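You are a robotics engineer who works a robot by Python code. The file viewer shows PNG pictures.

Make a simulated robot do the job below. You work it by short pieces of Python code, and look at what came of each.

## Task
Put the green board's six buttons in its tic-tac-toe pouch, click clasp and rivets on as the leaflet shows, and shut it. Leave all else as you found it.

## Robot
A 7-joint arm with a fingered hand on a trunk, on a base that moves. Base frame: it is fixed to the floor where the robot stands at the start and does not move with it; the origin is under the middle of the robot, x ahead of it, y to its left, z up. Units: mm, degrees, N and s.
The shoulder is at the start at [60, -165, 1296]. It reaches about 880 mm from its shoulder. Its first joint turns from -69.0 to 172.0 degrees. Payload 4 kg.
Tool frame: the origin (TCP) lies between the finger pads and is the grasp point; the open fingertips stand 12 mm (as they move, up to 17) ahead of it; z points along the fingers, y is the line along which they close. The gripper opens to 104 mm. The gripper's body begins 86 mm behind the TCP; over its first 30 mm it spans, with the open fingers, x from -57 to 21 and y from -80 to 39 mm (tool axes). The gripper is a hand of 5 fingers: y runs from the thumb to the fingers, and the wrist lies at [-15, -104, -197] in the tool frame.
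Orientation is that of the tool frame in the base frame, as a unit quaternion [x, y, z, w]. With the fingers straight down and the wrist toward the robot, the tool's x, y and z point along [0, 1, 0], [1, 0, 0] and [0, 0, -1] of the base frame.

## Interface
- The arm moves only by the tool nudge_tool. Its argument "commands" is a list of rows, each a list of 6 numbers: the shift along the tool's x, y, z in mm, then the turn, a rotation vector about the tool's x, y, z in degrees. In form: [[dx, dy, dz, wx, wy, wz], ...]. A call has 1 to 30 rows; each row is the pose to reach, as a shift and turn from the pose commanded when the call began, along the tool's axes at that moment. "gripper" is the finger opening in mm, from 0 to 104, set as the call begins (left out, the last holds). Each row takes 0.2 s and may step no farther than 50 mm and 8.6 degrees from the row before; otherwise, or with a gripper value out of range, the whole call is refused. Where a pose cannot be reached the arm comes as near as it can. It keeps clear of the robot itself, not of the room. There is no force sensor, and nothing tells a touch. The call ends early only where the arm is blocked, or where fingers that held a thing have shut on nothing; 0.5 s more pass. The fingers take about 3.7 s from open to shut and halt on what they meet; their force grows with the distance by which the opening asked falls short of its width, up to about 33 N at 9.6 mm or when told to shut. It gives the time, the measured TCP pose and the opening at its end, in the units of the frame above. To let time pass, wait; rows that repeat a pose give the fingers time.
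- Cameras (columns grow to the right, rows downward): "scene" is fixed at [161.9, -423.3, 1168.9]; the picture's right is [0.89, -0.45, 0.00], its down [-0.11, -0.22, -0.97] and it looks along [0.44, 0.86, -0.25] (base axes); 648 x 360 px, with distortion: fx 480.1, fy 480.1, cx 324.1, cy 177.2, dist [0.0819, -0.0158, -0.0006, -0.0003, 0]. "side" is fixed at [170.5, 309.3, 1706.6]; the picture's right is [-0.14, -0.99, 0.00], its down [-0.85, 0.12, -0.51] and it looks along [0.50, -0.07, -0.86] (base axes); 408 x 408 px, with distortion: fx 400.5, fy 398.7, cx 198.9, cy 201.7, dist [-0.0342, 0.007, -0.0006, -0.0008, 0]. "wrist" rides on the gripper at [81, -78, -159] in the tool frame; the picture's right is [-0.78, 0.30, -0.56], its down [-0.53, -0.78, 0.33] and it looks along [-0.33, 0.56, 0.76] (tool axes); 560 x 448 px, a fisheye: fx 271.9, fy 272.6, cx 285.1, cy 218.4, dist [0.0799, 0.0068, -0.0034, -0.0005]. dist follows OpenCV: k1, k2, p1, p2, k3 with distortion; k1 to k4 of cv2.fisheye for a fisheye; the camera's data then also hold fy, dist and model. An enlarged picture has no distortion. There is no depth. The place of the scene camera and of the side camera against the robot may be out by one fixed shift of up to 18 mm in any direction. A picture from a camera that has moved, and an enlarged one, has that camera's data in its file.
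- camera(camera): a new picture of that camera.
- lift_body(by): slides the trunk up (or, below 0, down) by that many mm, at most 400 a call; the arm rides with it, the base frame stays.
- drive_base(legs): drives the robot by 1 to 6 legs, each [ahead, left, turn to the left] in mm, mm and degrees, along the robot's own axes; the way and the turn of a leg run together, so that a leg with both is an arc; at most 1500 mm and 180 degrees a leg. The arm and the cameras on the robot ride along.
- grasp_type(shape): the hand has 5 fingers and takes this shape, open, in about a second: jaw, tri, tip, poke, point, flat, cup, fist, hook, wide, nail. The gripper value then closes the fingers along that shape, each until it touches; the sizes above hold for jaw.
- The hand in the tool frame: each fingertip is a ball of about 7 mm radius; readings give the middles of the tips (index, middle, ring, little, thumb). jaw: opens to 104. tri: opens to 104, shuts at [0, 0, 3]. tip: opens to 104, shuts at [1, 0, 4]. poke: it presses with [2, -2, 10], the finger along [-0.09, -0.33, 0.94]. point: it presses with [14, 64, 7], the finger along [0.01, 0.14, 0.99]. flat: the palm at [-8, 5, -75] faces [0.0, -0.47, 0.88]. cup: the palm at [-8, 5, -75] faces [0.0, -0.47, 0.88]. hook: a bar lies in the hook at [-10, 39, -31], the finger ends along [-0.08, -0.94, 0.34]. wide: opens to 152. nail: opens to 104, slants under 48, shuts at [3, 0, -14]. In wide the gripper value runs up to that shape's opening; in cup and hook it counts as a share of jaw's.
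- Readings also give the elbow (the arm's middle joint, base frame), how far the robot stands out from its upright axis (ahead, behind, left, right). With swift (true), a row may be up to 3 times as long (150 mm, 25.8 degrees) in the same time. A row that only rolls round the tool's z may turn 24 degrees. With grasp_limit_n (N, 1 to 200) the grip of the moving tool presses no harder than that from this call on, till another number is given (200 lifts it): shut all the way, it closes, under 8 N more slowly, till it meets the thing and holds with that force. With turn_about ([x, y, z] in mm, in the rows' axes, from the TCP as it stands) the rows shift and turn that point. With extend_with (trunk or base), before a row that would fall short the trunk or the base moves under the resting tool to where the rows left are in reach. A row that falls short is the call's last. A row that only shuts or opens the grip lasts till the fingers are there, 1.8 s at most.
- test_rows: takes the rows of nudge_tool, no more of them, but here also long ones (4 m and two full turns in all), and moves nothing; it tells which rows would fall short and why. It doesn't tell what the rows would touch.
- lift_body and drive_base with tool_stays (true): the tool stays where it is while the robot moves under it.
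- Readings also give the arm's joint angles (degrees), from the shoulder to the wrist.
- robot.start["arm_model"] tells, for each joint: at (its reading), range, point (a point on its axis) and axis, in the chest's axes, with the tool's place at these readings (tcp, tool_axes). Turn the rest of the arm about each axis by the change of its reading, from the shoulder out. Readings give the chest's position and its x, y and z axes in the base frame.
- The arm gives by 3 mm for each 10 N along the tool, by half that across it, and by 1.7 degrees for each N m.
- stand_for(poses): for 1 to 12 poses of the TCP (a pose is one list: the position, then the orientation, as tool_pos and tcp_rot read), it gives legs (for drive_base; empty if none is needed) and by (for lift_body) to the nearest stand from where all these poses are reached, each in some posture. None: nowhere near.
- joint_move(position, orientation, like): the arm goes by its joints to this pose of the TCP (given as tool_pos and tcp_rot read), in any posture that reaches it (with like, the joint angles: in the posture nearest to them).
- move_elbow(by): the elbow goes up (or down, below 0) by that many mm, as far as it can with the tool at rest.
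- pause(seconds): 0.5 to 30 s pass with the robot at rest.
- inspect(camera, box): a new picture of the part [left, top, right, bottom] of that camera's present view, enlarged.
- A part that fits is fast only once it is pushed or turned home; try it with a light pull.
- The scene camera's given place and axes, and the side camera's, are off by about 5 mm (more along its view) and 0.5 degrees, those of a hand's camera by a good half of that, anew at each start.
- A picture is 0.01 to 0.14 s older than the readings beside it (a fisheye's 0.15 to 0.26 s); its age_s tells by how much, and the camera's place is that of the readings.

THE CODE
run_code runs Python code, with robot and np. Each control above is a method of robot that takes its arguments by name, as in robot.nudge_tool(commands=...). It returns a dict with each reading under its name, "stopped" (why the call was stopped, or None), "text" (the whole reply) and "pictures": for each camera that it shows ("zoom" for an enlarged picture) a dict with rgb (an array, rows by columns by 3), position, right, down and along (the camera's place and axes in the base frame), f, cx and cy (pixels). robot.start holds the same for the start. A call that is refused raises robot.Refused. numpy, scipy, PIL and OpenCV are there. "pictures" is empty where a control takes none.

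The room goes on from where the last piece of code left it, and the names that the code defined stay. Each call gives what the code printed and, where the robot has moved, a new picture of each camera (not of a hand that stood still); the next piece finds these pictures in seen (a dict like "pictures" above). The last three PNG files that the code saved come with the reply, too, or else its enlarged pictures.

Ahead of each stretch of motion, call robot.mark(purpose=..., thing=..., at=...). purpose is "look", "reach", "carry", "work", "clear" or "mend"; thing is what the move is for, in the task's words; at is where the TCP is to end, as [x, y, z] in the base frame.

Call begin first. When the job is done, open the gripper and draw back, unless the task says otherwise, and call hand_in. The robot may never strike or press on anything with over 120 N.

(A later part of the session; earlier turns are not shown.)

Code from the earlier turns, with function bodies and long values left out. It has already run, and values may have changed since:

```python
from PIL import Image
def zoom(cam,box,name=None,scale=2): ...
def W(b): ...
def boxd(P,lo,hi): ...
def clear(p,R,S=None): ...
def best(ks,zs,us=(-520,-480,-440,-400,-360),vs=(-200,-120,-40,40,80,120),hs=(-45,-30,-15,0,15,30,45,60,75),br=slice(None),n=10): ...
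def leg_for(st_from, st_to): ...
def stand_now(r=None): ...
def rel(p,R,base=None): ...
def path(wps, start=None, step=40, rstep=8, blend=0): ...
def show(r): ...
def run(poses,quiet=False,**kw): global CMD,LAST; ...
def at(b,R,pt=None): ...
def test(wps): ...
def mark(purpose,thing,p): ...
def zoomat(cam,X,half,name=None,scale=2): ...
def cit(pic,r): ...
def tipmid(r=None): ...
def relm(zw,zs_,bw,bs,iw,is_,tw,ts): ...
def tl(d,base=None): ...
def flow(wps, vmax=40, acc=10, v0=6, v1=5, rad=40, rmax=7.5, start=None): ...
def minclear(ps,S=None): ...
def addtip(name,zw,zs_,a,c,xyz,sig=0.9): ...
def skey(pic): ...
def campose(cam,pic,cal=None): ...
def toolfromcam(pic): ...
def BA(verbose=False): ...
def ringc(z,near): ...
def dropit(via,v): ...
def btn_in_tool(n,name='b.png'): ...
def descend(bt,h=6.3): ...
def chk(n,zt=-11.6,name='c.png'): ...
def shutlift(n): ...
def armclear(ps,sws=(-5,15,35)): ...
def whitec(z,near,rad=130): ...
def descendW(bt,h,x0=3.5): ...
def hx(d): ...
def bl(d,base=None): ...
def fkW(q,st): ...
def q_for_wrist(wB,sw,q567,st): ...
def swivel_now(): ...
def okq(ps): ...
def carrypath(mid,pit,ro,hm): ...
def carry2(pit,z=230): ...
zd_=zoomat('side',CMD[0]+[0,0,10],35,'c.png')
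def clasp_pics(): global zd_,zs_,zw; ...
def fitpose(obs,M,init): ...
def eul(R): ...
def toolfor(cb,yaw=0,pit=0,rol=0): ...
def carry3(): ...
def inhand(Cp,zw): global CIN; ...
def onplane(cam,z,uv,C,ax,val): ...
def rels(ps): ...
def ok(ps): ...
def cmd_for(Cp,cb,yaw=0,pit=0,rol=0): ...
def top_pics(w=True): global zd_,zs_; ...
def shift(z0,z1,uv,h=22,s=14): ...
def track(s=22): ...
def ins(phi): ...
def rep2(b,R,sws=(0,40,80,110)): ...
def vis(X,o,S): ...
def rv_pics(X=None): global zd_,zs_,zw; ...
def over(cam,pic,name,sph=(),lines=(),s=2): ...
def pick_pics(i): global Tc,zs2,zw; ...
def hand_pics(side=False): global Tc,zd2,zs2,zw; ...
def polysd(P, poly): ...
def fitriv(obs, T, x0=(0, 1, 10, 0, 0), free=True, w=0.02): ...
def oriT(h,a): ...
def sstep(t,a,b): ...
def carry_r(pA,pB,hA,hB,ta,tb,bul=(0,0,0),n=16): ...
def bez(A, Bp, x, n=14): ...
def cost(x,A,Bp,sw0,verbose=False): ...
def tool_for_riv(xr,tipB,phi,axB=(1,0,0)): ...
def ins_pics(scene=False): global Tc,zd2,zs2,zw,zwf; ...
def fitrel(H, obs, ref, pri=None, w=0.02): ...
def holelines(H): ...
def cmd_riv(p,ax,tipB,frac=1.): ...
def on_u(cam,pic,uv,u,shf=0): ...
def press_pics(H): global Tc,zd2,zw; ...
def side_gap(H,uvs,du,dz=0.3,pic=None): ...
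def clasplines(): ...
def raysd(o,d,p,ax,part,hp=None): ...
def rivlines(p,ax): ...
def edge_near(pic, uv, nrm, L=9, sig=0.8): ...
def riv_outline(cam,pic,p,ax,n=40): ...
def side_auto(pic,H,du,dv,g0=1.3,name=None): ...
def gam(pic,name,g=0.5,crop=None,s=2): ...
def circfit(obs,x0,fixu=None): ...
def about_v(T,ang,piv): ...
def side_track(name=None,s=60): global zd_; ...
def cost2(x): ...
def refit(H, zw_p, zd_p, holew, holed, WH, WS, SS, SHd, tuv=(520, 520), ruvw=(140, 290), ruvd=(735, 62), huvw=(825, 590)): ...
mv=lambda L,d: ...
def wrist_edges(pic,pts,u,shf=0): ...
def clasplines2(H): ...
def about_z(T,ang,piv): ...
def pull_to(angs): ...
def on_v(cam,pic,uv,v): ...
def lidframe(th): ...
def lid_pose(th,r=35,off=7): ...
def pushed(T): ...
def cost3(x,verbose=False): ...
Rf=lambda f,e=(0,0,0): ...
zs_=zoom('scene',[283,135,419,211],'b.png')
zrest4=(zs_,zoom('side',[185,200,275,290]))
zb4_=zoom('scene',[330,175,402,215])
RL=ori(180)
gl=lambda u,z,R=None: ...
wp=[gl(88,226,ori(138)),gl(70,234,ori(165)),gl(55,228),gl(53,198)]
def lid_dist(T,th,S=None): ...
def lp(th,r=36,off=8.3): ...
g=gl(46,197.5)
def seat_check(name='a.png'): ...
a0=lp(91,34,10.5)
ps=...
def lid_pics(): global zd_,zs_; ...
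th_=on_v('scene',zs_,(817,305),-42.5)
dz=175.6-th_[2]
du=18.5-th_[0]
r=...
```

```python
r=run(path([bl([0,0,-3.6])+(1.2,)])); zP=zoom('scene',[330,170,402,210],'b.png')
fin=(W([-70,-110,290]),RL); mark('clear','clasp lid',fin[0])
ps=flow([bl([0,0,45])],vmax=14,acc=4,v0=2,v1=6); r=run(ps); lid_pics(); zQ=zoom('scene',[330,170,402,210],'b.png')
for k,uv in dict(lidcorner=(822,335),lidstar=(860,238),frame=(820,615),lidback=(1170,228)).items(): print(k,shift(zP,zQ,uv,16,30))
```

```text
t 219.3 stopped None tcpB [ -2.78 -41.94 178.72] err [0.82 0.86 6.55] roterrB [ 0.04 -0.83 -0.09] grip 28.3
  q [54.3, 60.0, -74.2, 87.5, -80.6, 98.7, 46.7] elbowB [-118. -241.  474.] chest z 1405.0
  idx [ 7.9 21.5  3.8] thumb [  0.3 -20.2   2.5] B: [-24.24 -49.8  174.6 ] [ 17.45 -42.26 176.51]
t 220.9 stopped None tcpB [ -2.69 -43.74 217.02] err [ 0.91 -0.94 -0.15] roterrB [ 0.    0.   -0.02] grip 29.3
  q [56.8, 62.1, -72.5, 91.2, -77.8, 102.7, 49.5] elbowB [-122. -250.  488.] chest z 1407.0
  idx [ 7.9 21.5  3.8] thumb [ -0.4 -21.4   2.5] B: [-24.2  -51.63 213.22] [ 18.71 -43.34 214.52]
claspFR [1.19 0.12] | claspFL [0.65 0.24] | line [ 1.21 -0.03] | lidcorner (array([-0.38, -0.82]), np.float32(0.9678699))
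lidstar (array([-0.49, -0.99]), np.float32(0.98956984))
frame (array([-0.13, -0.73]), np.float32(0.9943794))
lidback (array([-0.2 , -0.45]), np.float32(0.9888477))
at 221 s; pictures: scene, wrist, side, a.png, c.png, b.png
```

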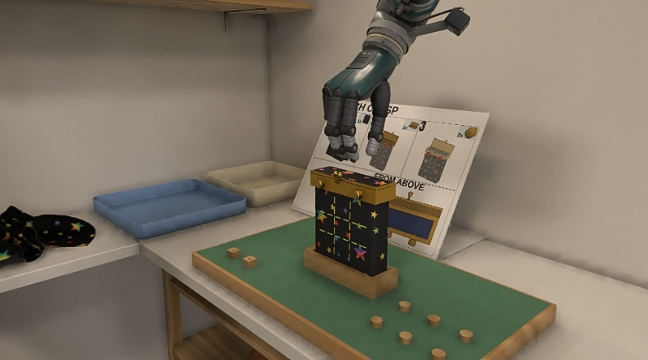

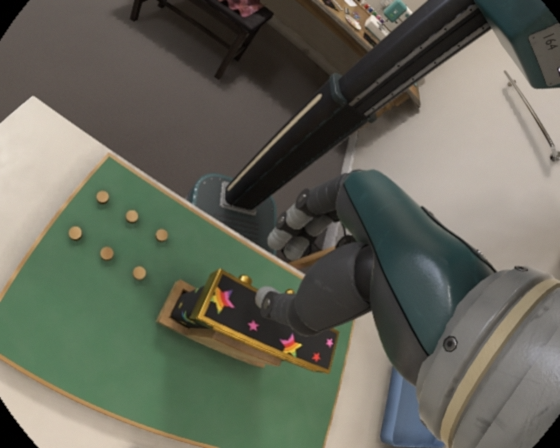

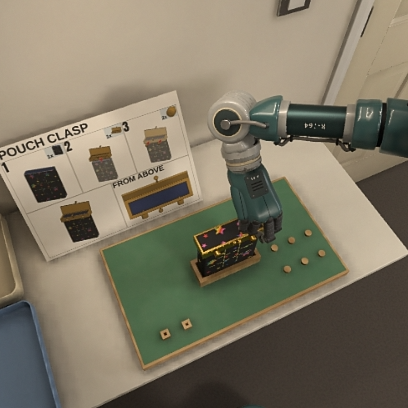

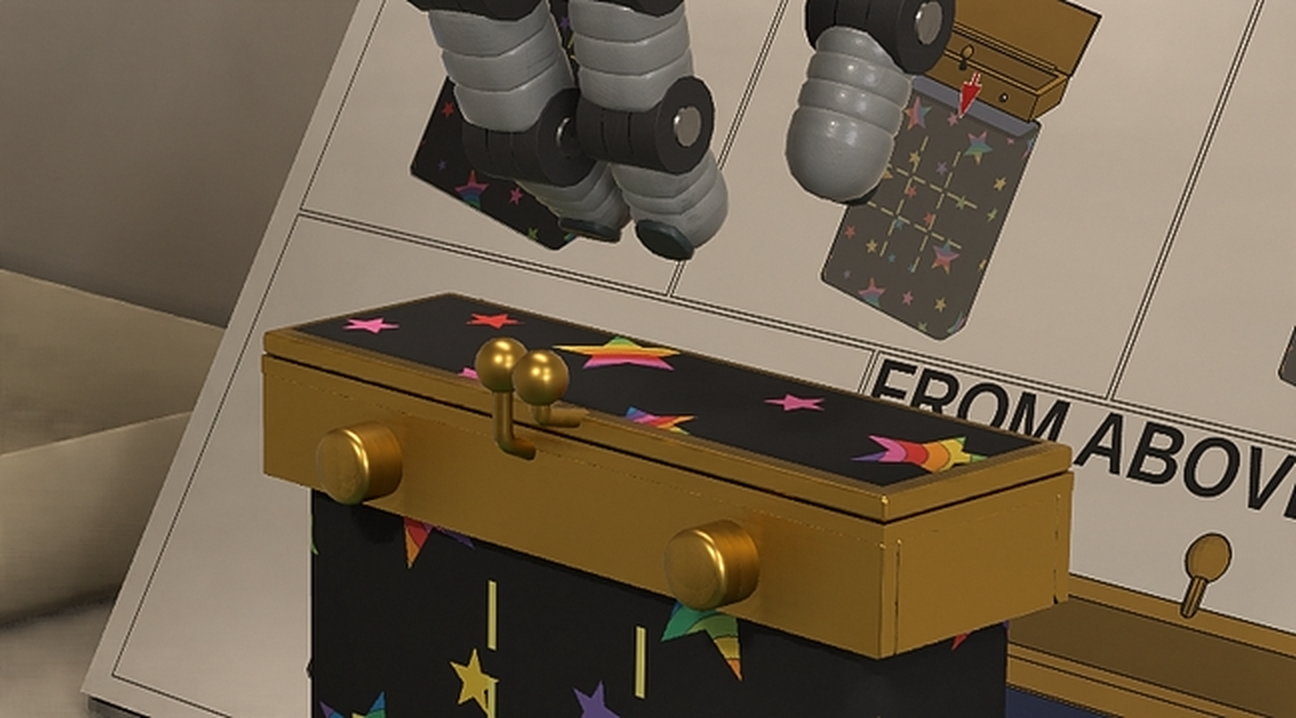

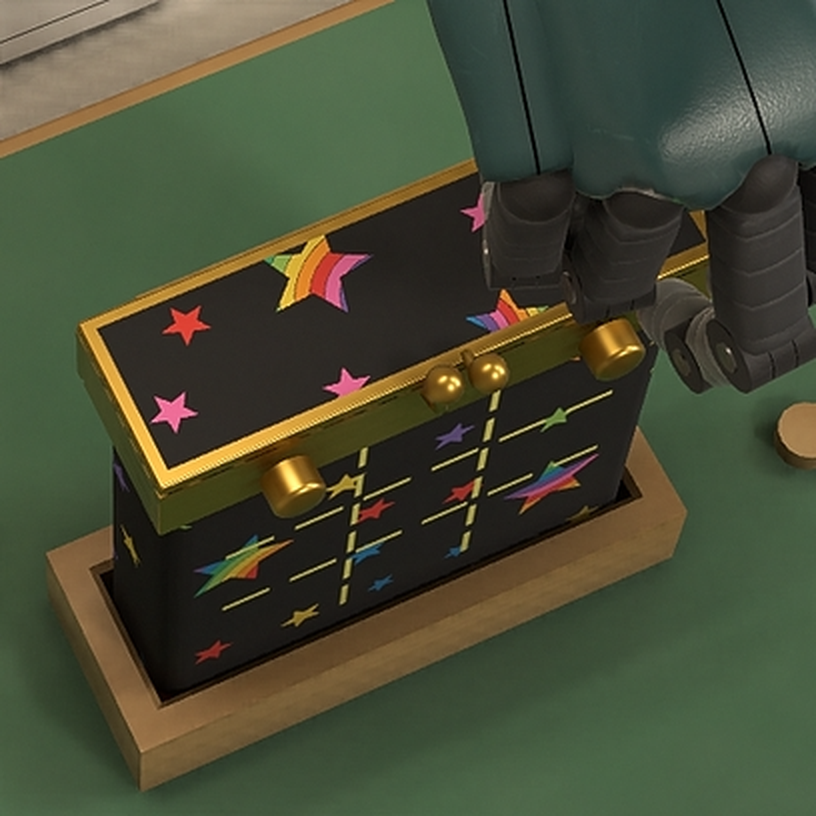

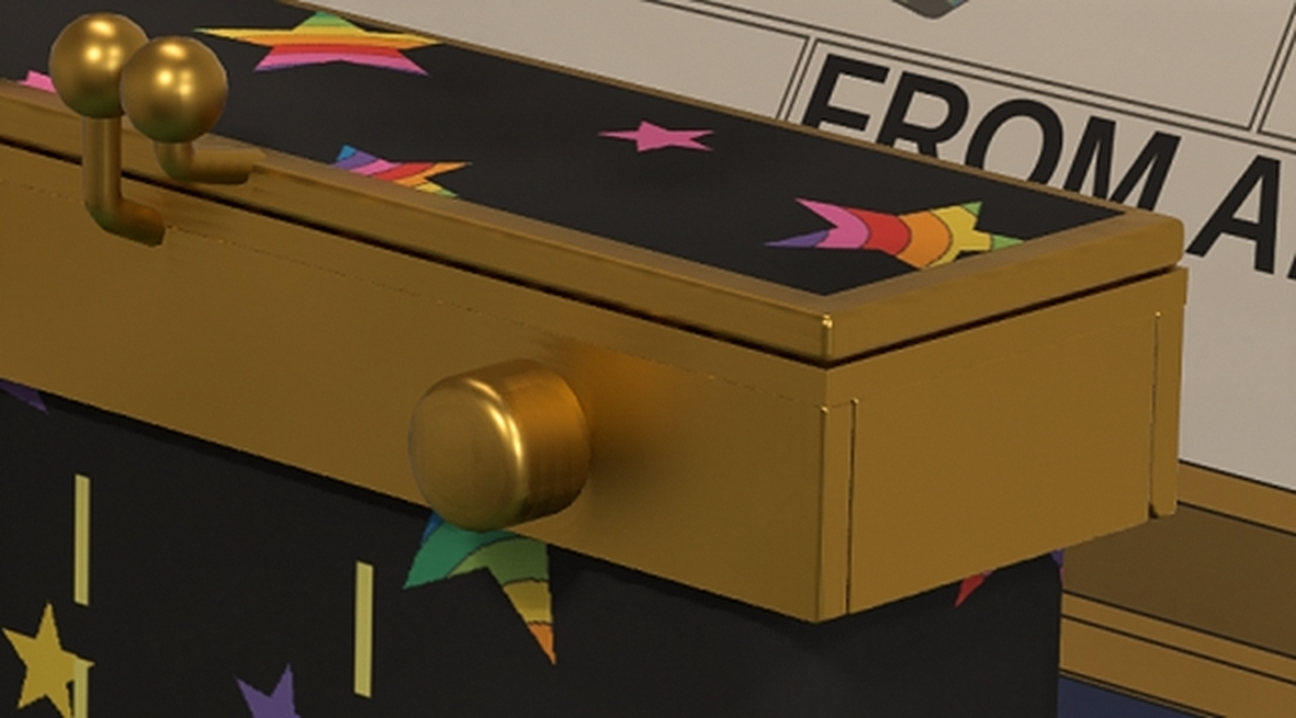

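```python
fin=(W([-110,-130,310]),RL); ps=flow([bl([-10,-8,40]),fin],vmax=22,acc=5,v0=6,v1=5)
if ok(ps):
    mark('clear','pouch',fin[0]); r=run(ps,gripper=104)
zoom('scene',[180,120,570,360],'a.png'); zoom('side',[60,130,360,400],'c.png')
p=robot.camera(camera='side')['pictures']['side']; q=robot.camera(camera='scene')['pictures']['scene']
im=Image.new('RGB',(1296,768)); im.paste(Image.fromarray(robot.start['pictures']['scene']['rgb']),(0,0)); im.paste(Image.fromarray(q['rgb']),(648,0)); im.paste(Image.fromarray(robot.start['pictures']['side']['rgb']),(120,360)); im.paste(Image.fromarray(p['rgb']),(768,360)); im.save('b.png')
```

```text
t 223.6 stopped None tcpB [-110.74 -129.65  309.82] err [-0.74  0.35 -0.18] roterrB [ 0.    0.   -0.02] grip 97.2
  q [55.7, 89.5, -68.2, 118.3, -68.1, 103.2, 51.0] elbowB [-223. -341.  572.] chest z 1406.2
  idx [ 8.7 57.6  3.1] thumb [ -0.3 -59.2   1.3] B: [-168.34 -138.33  306.72] [ -51.54 -129.37  308.52]
at 227 s; pictures: scene, wrist, side, a.png, c.png, b.png
```

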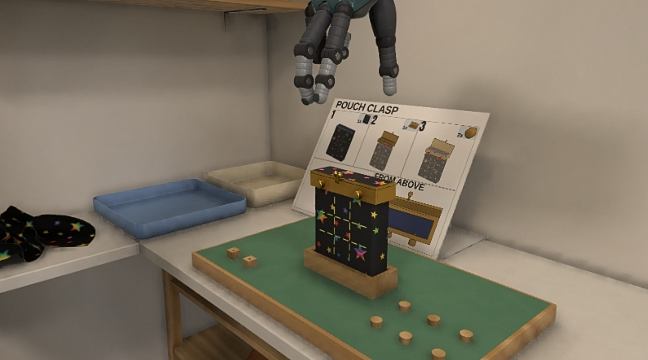

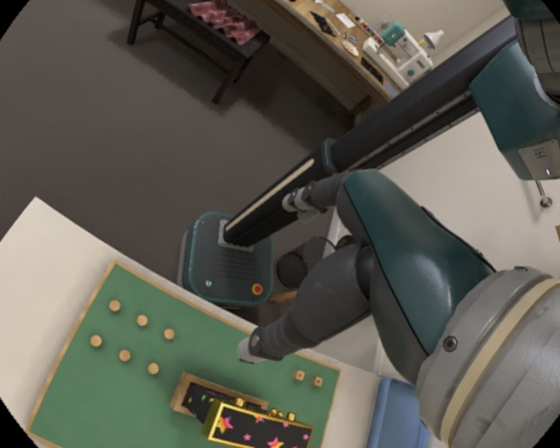

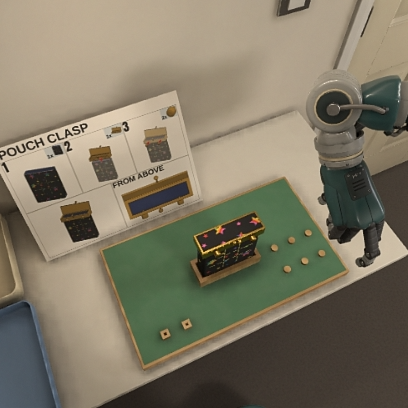

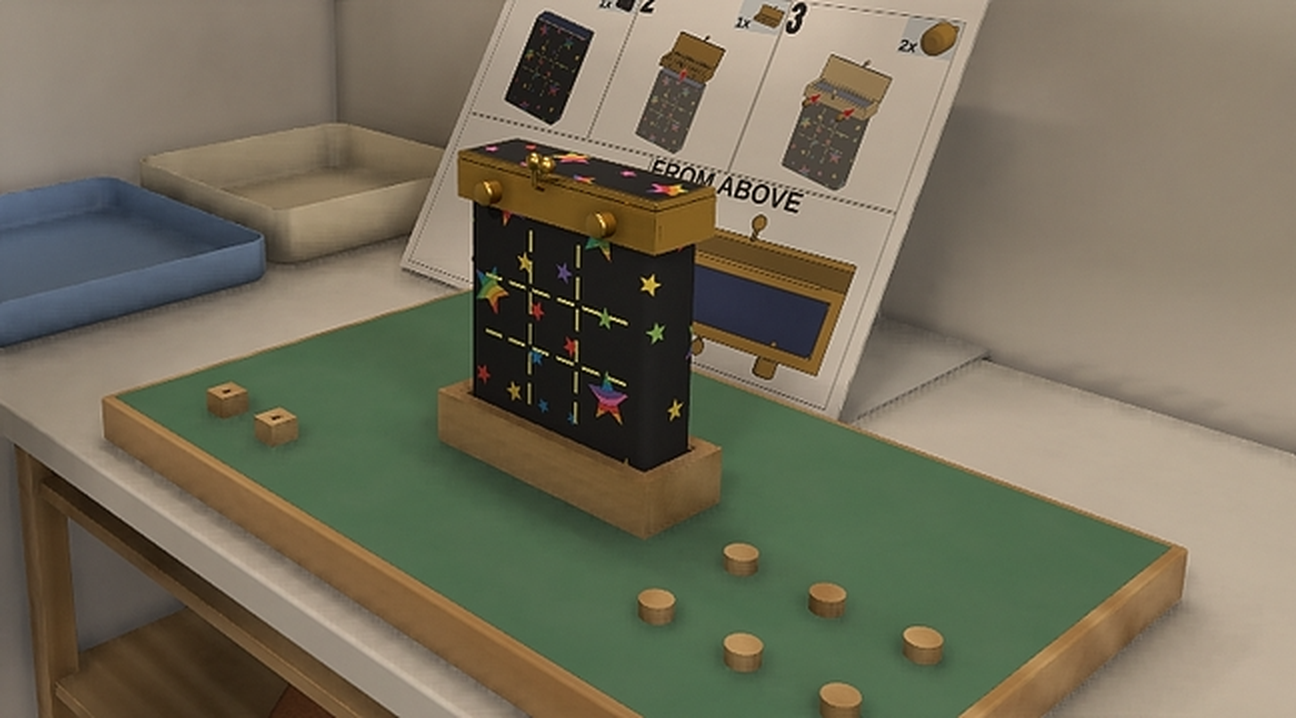

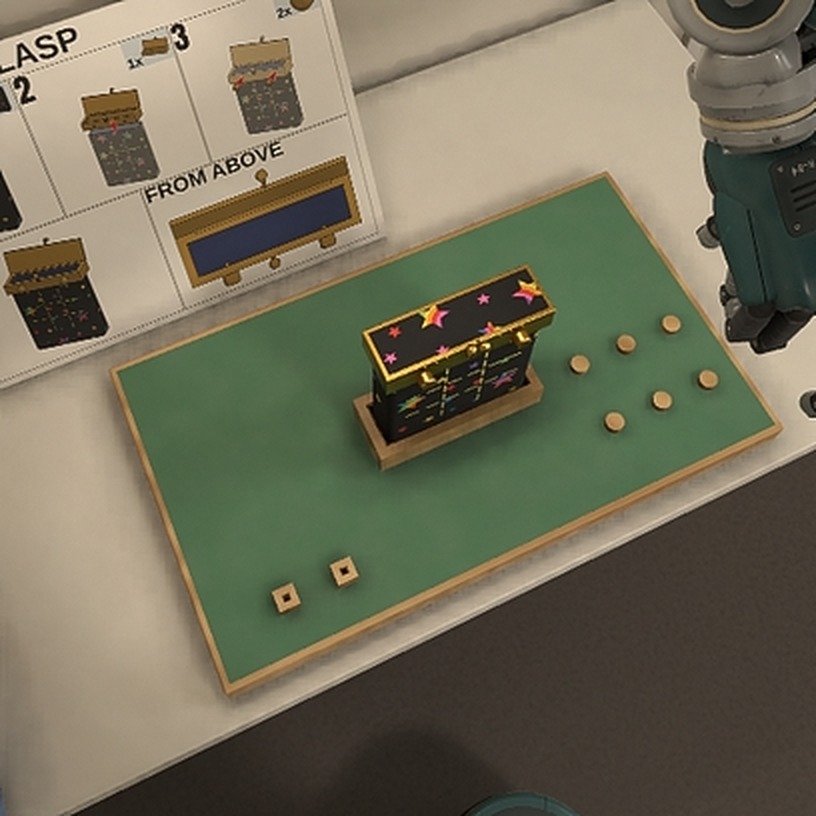

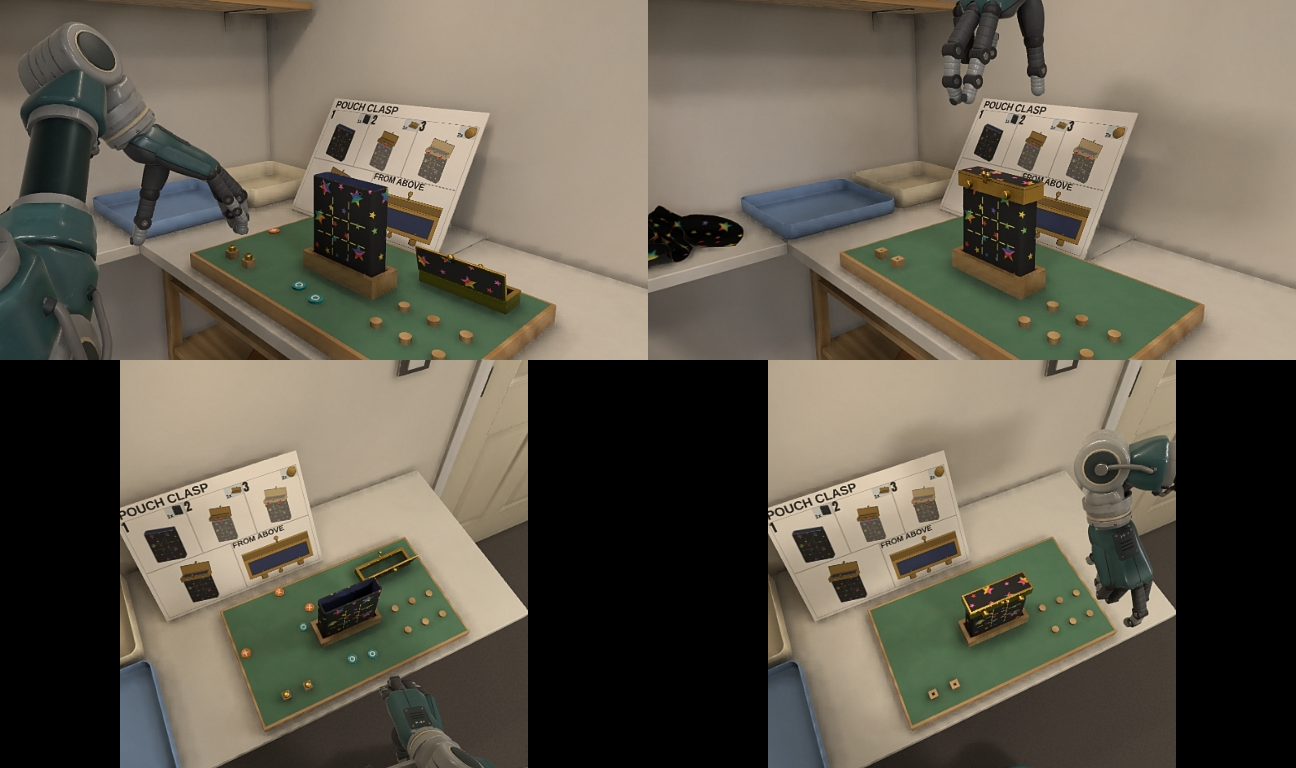

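Request:
hand_in()

```text
Handed in.
```

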